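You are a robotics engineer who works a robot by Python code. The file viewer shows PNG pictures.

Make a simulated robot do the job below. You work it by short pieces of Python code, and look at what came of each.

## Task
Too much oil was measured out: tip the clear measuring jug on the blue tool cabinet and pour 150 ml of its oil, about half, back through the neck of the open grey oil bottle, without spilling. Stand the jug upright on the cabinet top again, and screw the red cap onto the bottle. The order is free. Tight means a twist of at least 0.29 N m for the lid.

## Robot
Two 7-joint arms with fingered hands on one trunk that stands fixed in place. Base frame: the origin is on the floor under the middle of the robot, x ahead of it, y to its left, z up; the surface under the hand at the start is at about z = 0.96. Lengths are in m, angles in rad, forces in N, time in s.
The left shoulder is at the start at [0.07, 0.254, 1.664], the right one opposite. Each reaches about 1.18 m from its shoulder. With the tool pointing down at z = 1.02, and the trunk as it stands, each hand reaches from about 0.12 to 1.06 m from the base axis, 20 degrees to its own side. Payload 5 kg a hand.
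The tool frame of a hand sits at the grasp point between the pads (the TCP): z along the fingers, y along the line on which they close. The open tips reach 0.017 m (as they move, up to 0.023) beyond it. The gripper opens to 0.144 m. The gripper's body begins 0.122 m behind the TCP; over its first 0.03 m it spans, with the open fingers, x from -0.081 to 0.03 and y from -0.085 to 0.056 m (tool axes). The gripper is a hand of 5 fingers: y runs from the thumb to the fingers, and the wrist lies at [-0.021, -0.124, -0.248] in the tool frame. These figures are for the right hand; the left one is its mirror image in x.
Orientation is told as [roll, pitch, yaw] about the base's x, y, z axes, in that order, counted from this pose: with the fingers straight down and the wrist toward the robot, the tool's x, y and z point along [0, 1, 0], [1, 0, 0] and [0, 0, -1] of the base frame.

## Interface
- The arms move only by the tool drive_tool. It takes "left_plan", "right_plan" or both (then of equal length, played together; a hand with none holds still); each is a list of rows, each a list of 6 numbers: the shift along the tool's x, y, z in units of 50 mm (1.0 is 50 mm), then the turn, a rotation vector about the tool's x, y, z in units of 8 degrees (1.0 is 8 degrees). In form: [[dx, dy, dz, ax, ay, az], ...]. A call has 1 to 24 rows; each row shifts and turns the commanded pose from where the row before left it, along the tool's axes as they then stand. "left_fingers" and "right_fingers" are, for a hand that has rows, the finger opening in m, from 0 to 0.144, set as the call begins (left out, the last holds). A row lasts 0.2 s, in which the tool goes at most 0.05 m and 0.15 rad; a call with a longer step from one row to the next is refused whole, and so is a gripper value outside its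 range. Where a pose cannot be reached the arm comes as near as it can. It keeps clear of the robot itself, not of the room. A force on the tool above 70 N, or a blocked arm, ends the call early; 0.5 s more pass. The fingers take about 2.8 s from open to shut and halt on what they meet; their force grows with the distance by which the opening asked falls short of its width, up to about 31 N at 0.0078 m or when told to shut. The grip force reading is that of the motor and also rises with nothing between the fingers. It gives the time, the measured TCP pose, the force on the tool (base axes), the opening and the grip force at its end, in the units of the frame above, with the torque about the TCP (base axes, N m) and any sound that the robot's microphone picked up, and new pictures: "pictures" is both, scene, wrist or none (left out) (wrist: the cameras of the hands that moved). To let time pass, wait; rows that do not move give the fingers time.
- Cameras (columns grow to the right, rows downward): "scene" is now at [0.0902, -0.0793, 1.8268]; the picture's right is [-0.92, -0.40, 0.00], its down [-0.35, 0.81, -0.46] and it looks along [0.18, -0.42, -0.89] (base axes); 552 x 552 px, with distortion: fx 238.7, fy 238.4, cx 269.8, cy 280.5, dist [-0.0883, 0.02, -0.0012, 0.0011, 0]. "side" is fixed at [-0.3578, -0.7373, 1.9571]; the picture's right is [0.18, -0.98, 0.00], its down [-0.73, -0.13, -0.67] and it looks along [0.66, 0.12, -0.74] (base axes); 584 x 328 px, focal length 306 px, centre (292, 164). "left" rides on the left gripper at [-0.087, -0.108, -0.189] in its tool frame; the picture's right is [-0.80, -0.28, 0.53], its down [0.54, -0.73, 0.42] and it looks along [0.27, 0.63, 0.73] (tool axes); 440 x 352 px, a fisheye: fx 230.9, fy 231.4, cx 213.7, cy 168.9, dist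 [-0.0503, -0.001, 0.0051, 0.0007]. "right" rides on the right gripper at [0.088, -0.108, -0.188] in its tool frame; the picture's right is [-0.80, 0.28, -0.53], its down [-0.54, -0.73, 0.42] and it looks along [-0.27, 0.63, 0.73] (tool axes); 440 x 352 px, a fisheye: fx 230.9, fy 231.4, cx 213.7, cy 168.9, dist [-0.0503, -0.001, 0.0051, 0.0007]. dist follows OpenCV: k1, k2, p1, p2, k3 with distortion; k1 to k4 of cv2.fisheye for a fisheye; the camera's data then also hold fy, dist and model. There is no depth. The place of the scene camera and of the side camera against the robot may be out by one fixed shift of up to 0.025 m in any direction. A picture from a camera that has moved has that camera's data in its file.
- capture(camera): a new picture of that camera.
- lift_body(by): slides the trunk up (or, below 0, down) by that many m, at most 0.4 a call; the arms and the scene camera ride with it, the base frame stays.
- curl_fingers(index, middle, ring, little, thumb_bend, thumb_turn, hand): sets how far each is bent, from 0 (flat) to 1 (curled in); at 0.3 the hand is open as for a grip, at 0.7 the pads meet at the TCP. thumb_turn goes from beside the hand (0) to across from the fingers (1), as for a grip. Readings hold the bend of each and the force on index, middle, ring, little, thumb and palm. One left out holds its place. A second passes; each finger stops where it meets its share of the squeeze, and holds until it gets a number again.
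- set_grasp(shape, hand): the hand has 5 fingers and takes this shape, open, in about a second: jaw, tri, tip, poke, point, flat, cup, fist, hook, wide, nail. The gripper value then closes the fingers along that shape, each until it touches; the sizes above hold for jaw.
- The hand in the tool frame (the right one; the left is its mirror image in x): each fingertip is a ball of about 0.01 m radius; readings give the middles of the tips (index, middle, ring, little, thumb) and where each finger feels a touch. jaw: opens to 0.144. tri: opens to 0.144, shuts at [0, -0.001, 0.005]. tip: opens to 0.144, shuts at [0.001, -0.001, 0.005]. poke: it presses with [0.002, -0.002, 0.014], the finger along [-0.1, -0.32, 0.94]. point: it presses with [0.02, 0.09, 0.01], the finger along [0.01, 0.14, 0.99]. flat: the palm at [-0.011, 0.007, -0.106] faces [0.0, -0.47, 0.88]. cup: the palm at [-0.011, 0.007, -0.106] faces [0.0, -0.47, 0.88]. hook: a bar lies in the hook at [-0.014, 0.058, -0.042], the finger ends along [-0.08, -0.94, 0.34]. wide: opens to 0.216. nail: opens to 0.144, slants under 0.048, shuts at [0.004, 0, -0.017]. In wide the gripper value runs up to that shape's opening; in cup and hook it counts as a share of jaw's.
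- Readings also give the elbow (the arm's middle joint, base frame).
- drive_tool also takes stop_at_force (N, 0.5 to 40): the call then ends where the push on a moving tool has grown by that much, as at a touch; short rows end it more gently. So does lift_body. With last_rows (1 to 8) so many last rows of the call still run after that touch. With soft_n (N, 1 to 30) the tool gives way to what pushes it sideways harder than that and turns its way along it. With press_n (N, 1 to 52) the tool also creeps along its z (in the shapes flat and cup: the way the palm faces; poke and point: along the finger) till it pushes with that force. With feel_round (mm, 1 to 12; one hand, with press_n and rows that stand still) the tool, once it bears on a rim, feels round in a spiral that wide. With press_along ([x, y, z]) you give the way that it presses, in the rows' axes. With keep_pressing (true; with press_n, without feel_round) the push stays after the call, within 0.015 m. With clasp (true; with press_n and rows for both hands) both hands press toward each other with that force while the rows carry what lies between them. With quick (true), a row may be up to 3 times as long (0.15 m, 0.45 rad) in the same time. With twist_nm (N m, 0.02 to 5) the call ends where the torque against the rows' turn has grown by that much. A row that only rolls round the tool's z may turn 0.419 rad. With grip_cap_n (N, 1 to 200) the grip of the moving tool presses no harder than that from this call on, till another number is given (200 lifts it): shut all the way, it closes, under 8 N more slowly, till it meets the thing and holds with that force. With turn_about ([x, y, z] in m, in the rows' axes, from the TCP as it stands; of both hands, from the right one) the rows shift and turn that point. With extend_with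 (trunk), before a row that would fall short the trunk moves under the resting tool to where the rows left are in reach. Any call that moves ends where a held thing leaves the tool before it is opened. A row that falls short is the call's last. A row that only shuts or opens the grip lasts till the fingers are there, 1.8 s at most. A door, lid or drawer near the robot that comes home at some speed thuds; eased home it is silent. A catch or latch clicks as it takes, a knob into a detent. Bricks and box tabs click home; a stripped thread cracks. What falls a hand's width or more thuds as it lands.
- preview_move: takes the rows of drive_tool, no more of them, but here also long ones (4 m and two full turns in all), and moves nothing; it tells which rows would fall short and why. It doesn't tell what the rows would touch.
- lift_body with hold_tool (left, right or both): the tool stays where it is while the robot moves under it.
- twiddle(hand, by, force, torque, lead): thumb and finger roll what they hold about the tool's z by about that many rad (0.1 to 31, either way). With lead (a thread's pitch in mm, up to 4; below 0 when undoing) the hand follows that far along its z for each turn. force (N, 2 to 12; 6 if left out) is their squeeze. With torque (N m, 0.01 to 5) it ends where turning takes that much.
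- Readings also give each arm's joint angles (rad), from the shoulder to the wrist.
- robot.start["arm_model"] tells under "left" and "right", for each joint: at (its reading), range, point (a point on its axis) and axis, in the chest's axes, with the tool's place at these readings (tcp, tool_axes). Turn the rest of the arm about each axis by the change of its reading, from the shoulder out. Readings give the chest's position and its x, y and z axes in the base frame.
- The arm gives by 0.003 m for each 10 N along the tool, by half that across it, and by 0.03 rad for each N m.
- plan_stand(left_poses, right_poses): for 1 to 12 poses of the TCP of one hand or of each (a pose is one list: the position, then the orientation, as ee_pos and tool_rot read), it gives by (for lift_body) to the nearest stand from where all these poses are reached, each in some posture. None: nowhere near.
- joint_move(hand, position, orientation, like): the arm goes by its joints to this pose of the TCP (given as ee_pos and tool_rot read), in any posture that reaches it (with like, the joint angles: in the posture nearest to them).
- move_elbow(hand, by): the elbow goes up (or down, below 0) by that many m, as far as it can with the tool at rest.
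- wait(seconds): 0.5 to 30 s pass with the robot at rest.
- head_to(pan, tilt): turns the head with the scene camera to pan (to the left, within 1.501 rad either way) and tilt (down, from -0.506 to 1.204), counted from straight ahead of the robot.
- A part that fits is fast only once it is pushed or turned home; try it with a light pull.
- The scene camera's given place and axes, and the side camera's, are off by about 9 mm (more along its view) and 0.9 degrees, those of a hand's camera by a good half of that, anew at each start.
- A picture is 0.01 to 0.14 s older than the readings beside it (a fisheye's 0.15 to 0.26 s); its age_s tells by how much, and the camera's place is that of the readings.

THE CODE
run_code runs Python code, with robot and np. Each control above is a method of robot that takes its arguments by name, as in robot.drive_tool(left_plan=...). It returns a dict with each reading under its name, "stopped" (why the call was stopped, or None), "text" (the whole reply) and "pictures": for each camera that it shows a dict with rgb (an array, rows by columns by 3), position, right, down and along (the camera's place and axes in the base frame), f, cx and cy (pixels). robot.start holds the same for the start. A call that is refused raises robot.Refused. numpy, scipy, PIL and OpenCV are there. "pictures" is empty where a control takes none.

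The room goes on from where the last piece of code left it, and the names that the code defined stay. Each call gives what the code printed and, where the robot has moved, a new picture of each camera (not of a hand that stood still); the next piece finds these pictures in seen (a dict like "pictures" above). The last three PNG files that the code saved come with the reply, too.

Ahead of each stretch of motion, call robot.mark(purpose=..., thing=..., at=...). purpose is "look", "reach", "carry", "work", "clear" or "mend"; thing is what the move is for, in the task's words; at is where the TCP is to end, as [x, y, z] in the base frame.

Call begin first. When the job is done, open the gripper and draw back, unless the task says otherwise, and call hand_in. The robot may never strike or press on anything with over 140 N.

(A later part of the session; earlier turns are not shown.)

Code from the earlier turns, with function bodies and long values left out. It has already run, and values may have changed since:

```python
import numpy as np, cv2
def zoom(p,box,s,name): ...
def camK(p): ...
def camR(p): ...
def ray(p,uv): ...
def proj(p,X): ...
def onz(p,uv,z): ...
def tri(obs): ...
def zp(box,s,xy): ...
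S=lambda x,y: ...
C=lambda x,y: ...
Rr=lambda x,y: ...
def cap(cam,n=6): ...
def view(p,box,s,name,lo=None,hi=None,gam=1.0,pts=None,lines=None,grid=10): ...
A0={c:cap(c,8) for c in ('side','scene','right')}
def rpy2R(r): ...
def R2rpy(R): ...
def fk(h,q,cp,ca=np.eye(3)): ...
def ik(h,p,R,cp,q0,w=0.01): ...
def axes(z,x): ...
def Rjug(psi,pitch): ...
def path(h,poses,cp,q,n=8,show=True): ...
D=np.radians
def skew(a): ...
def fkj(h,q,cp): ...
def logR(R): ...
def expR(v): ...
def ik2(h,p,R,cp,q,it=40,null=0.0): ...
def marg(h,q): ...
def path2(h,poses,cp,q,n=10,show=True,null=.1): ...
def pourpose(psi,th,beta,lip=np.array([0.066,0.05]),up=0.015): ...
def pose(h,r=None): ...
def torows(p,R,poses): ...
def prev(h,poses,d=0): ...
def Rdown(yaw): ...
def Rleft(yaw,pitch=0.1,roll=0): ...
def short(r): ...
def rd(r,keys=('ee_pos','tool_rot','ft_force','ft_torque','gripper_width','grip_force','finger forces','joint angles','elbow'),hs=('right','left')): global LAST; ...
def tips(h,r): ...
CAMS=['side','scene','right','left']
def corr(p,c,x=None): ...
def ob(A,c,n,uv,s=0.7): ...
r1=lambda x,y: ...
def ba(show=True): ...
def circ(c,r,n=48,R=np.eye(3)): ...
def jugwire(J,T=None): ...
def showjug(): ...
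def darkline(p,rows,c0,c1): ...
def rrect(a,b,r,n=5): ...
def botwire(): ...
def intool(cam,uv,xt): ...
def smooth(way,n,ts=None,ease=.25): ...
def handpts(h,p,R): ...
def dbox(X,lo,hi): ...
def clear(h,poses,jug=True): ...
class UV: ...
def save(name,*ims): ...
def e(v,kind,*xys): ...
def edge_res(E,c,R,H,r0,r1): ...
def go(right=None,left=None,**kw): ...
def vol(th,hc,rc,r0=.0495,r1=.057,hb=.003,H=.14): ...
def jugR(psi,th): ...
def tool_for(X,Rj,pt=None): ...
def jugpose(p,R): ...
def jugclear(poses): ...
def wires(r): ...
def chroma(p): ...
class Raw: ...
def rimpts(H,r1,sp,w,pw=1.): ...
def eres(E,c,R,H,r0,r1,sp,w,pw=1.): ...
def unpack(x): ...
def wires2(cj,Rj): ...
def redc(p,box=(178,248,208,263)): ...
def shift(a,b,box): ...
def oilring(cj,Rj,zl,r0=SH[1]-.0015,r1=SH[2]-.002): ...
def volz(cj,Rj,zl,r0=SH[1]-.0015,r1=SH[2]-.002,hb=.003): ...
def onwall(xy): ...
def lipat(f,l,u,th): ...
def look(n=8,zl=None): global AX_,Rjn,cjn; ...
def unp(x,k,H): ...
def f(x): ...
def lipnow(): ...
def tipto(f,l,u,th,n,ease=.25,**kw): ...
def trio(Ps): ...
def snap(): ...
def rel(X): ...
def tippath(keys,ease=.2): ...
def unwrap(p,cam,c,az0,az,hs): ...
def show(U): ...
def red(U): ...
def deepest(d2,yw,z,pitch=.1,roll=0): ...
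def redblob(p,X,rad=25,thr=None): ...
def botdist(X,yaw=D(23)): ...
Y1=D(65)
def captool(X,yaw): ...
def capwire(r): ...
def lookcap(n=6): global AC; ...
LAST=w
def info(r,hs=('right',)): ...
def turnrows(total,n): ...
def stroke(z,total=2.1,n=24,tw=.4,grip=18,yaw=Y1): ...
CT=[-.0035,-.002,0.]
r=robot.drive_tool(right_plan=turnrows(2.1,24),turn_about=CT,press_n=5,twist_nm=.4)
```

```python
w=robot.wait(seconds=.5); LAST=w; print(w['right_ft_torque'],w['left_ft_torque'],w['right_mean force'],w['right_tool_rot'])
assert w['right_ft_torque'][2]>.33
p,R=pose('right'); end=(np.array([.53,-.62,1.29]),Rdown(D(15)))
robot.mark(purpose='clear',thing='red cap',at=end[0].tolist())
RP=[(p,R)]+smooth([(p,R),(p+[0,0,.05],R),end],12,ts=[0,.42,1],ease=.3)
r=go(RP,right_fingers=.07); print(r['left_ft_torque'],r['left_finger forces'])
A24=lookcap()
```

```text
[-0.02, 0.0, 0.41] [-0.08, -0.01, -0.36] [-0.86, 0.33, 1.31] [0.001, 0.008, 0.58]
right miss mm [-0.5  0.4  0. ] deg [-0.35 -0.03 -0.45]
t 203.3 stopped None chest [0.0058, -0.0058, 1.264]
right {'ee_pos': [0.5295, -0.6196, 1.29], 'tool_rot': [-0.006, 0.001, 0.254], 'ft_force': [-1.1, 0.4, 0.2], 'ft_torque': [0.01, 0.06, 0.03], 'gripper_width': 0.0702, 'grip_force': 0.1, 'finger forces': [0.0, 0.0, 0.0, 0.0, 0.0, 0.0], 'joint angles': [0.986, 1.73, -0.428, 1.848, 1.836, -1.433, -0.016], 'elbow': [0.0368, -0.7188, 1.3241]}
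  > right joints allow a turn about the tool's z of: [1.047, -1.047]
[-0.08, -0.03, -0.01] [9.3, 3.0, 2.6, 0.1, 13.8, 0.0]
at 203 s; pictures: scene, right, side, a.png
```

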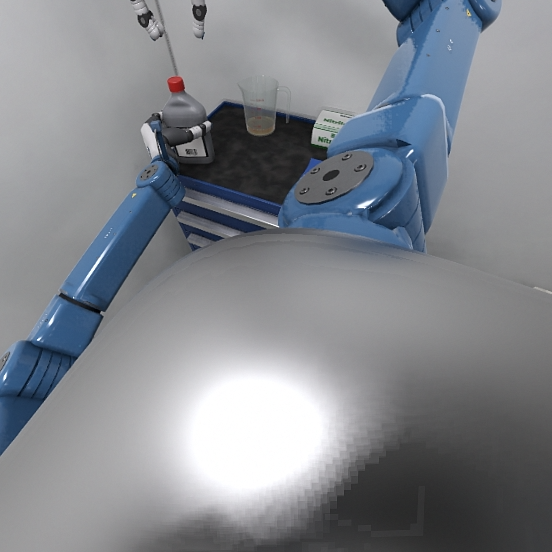

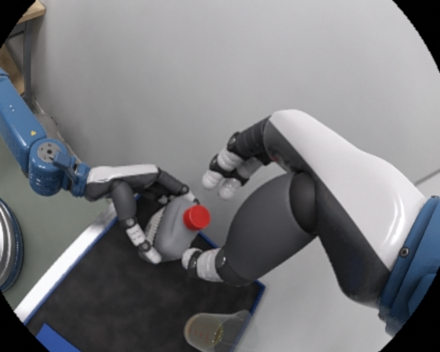

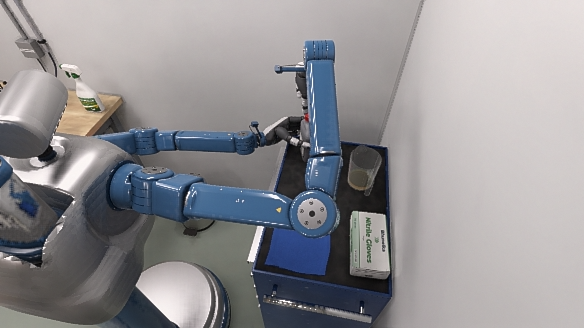

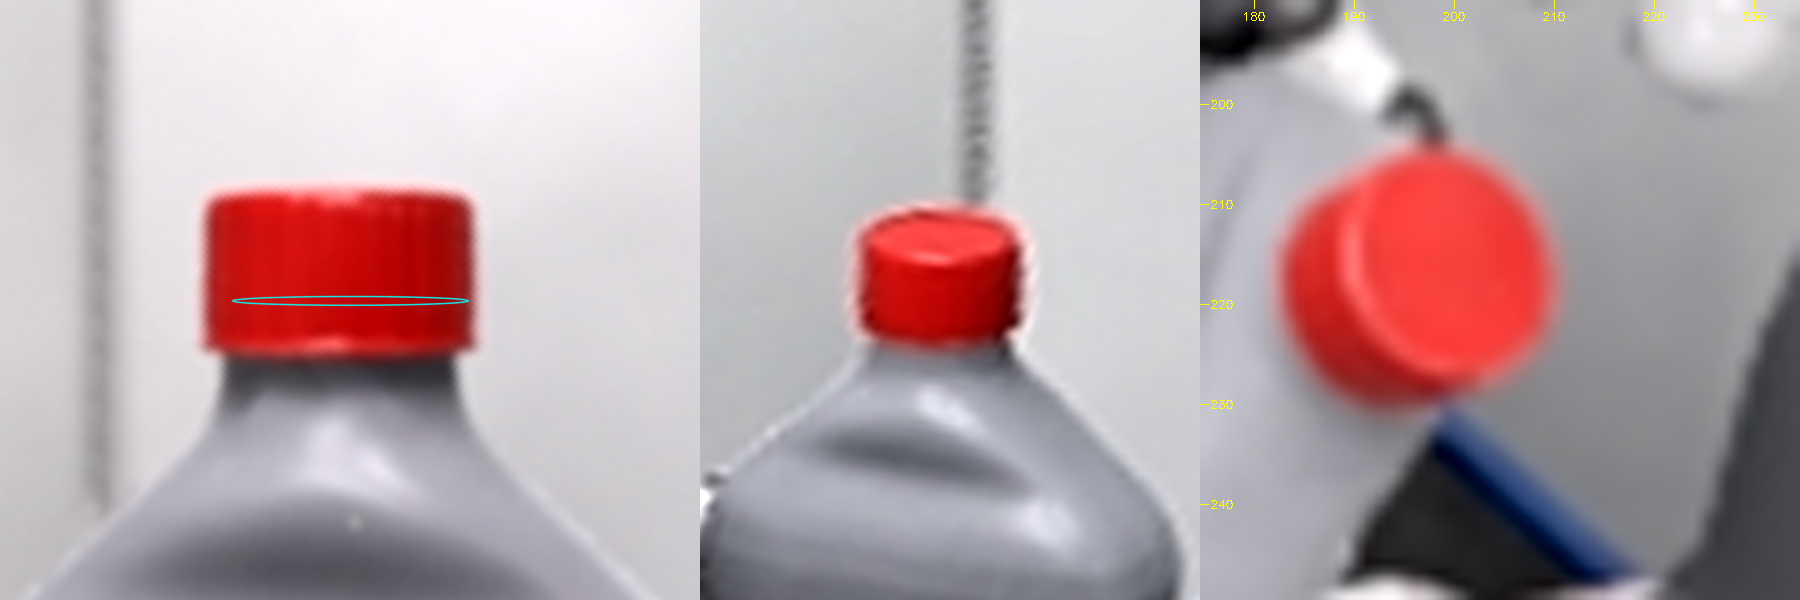

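```python
p,R=pose('left'); end=(np.array([.59,-.45,1.11]),R)
LP=[(p,R)]+smooth([(p,R),(p+[.004,.09,.008],R),end],12,ts=[0,.48,1],ease=.3)
assert short(robot.preview_move(left_plan=torows(p,R,LP)))=='ok'
robot.mark(purpose='clear',thing='grey oil bottle',at=end[0].tolist())
r=go(left=LP,left_fingers=.144)
AF={c:cap(c,10) for c in CAMS}
save('a.png',UV(AF['left'],'left',[.54,-.7,1.06],.42,(900,760)).img(gam=.9),UV(AF['right'],'right',[.53,-.72,.98],.55,(760,760),up=(1,0,0)).img(gam=.7))
save('b.png',view(AF['scene'],(150,60,360,220),5,None,gam=.75,grid=0))
a=view(A0['side'],(245,105,405,305),4,None,gam=.8,grid=0); b=view(AF['side'],(245,105,405,305),4,None,gam=.8,grid=0); save('c.png',a,b)
```

```text
left miss mm [0.4 0.5 1.4] deg [ 0.34 -0.03  0.06]
t 208.2 stopped None chest [0.0053, -0.0044, 1.2632]
left {'ee_pos': [0.5904, -0.4495, 1.1114], 'tool_rot': [-1.472, 0.002, -0.083], 'ft_force': [0.4, 0.6, -0.5], 'ft_torque': [-0.03, -0.05, -0.02], 'gripper_width': 0.1418, 'grip_force': 0.0, 'finger forces': [0.0, 0.0, 0.0, 0.0, 0.0, 0.1], 'joint angles': [1.014, 0.037, -1.37, 1.784, -0.068, -0.693, 2.566], 'elbow': [0.4722, 0.2347, 1.022]}
  > left joints allow a turn about the tool's z of: [0.873, -1.92]
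at 208 s; pictures: scene, left, side, a.png, b.png, c.png
```

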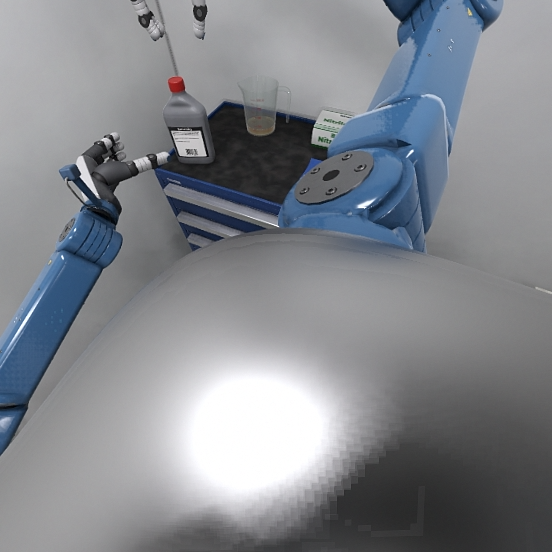

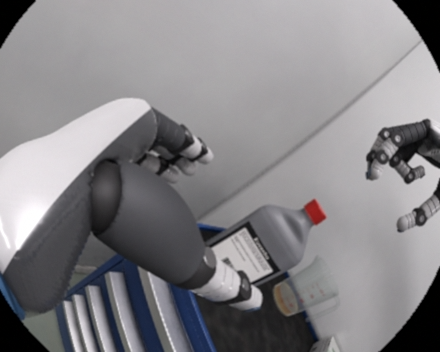

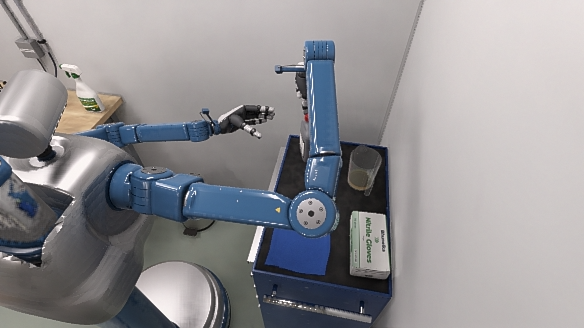

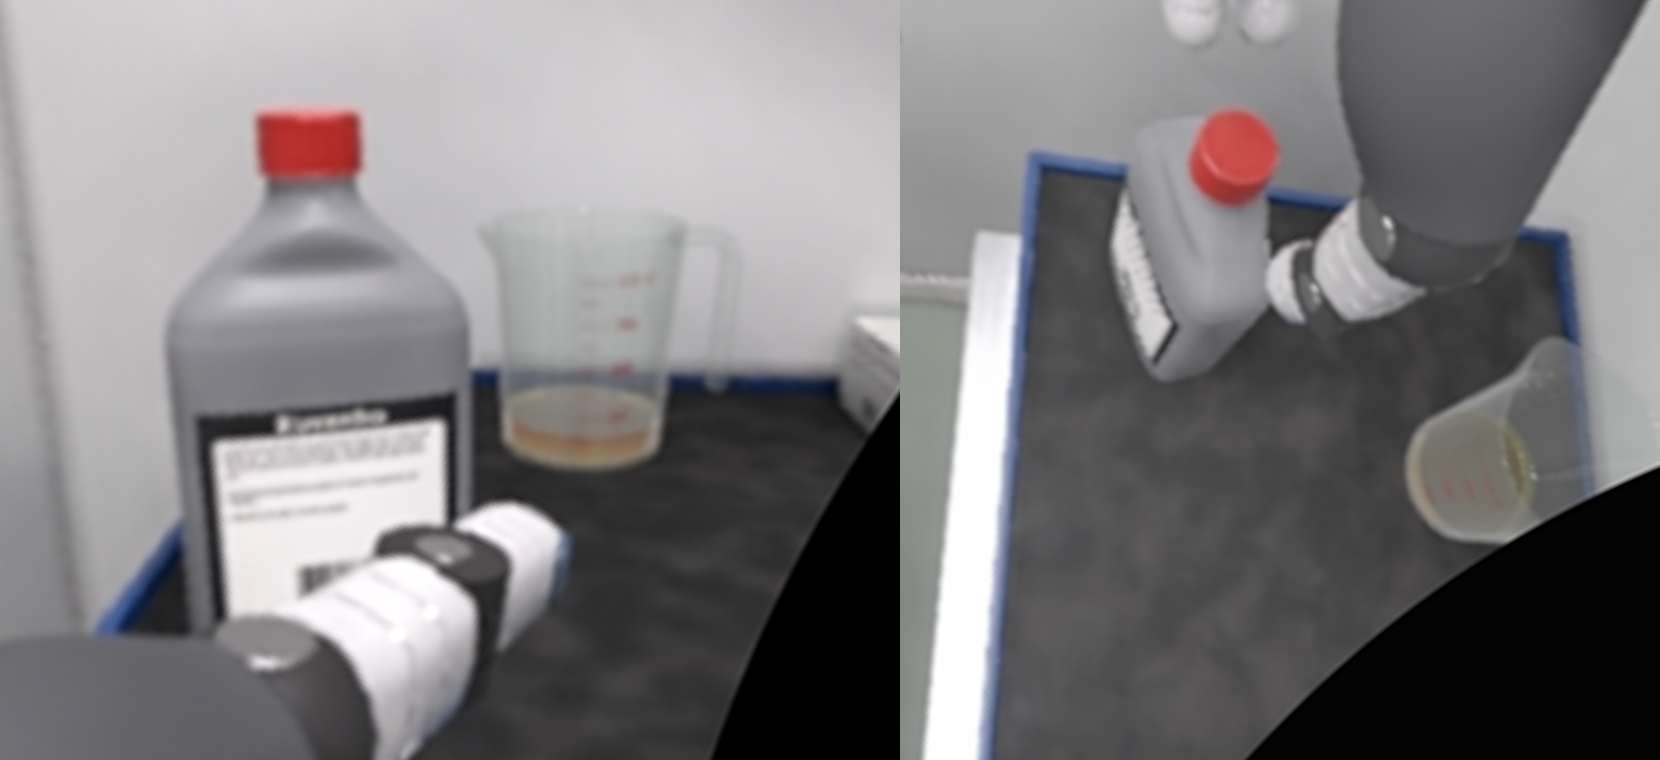

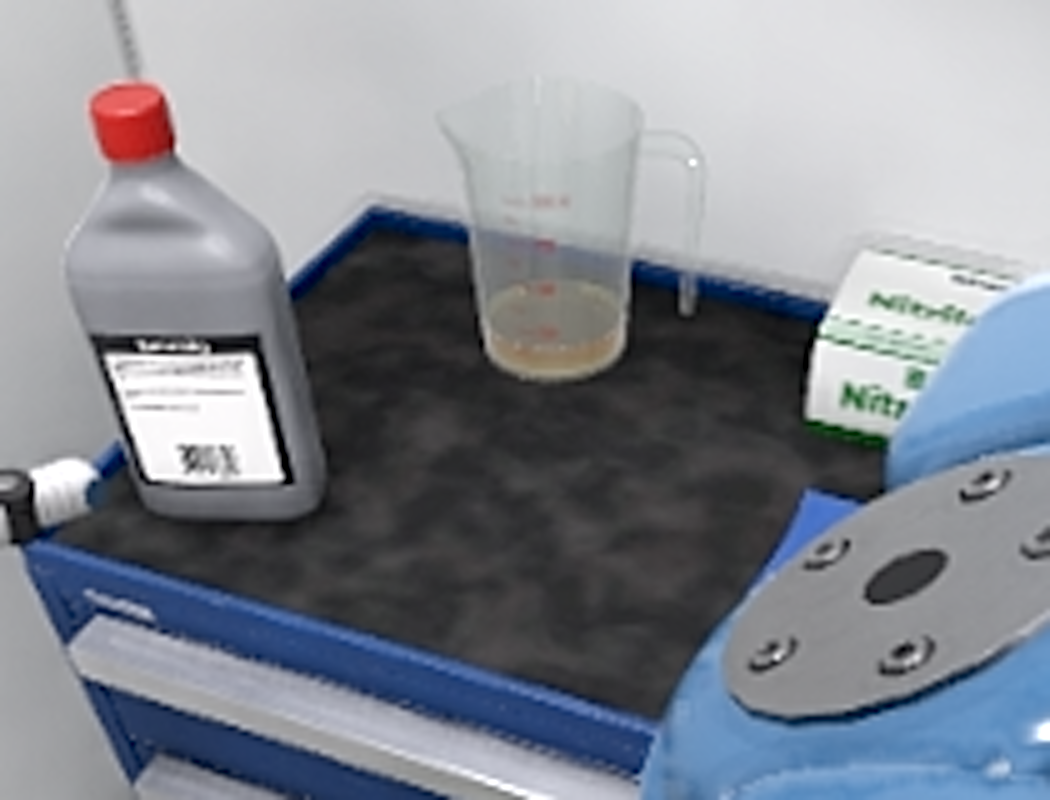

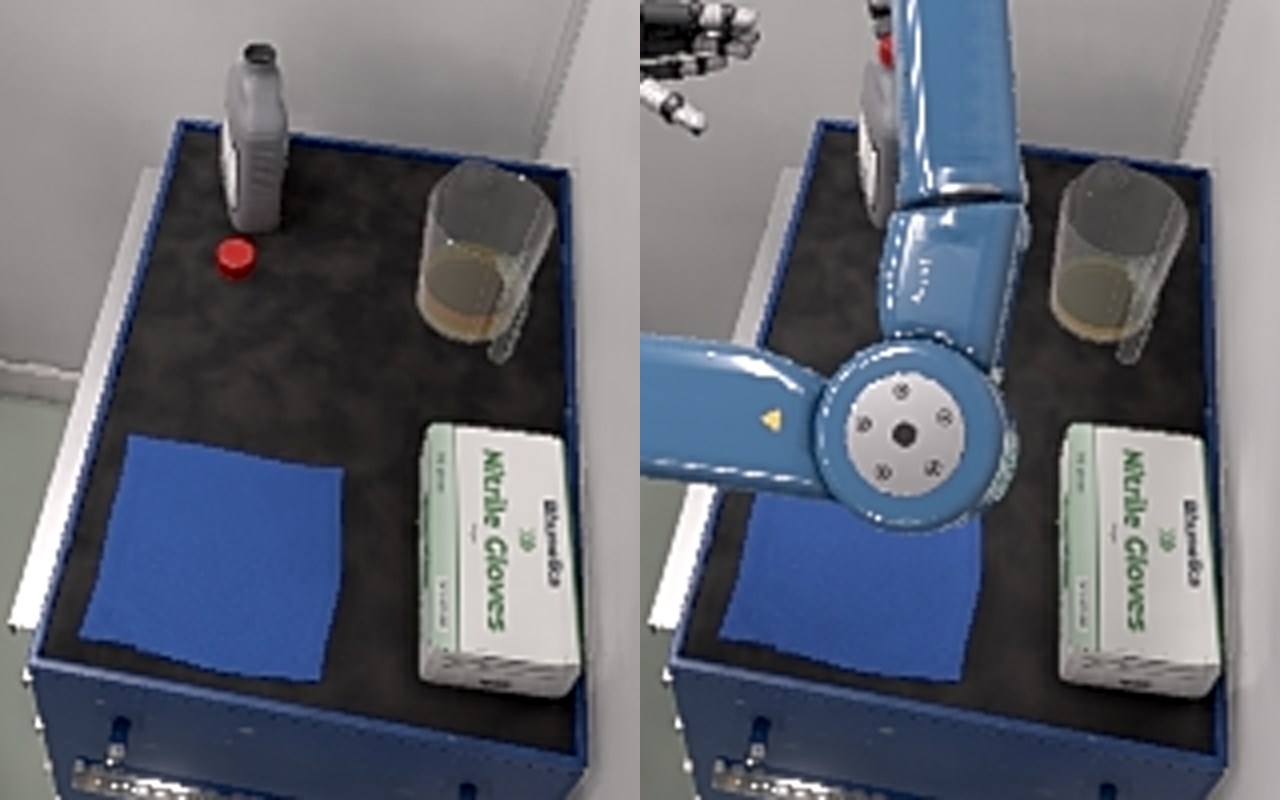

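Request:
hand_in()

```text
Handed in.
```

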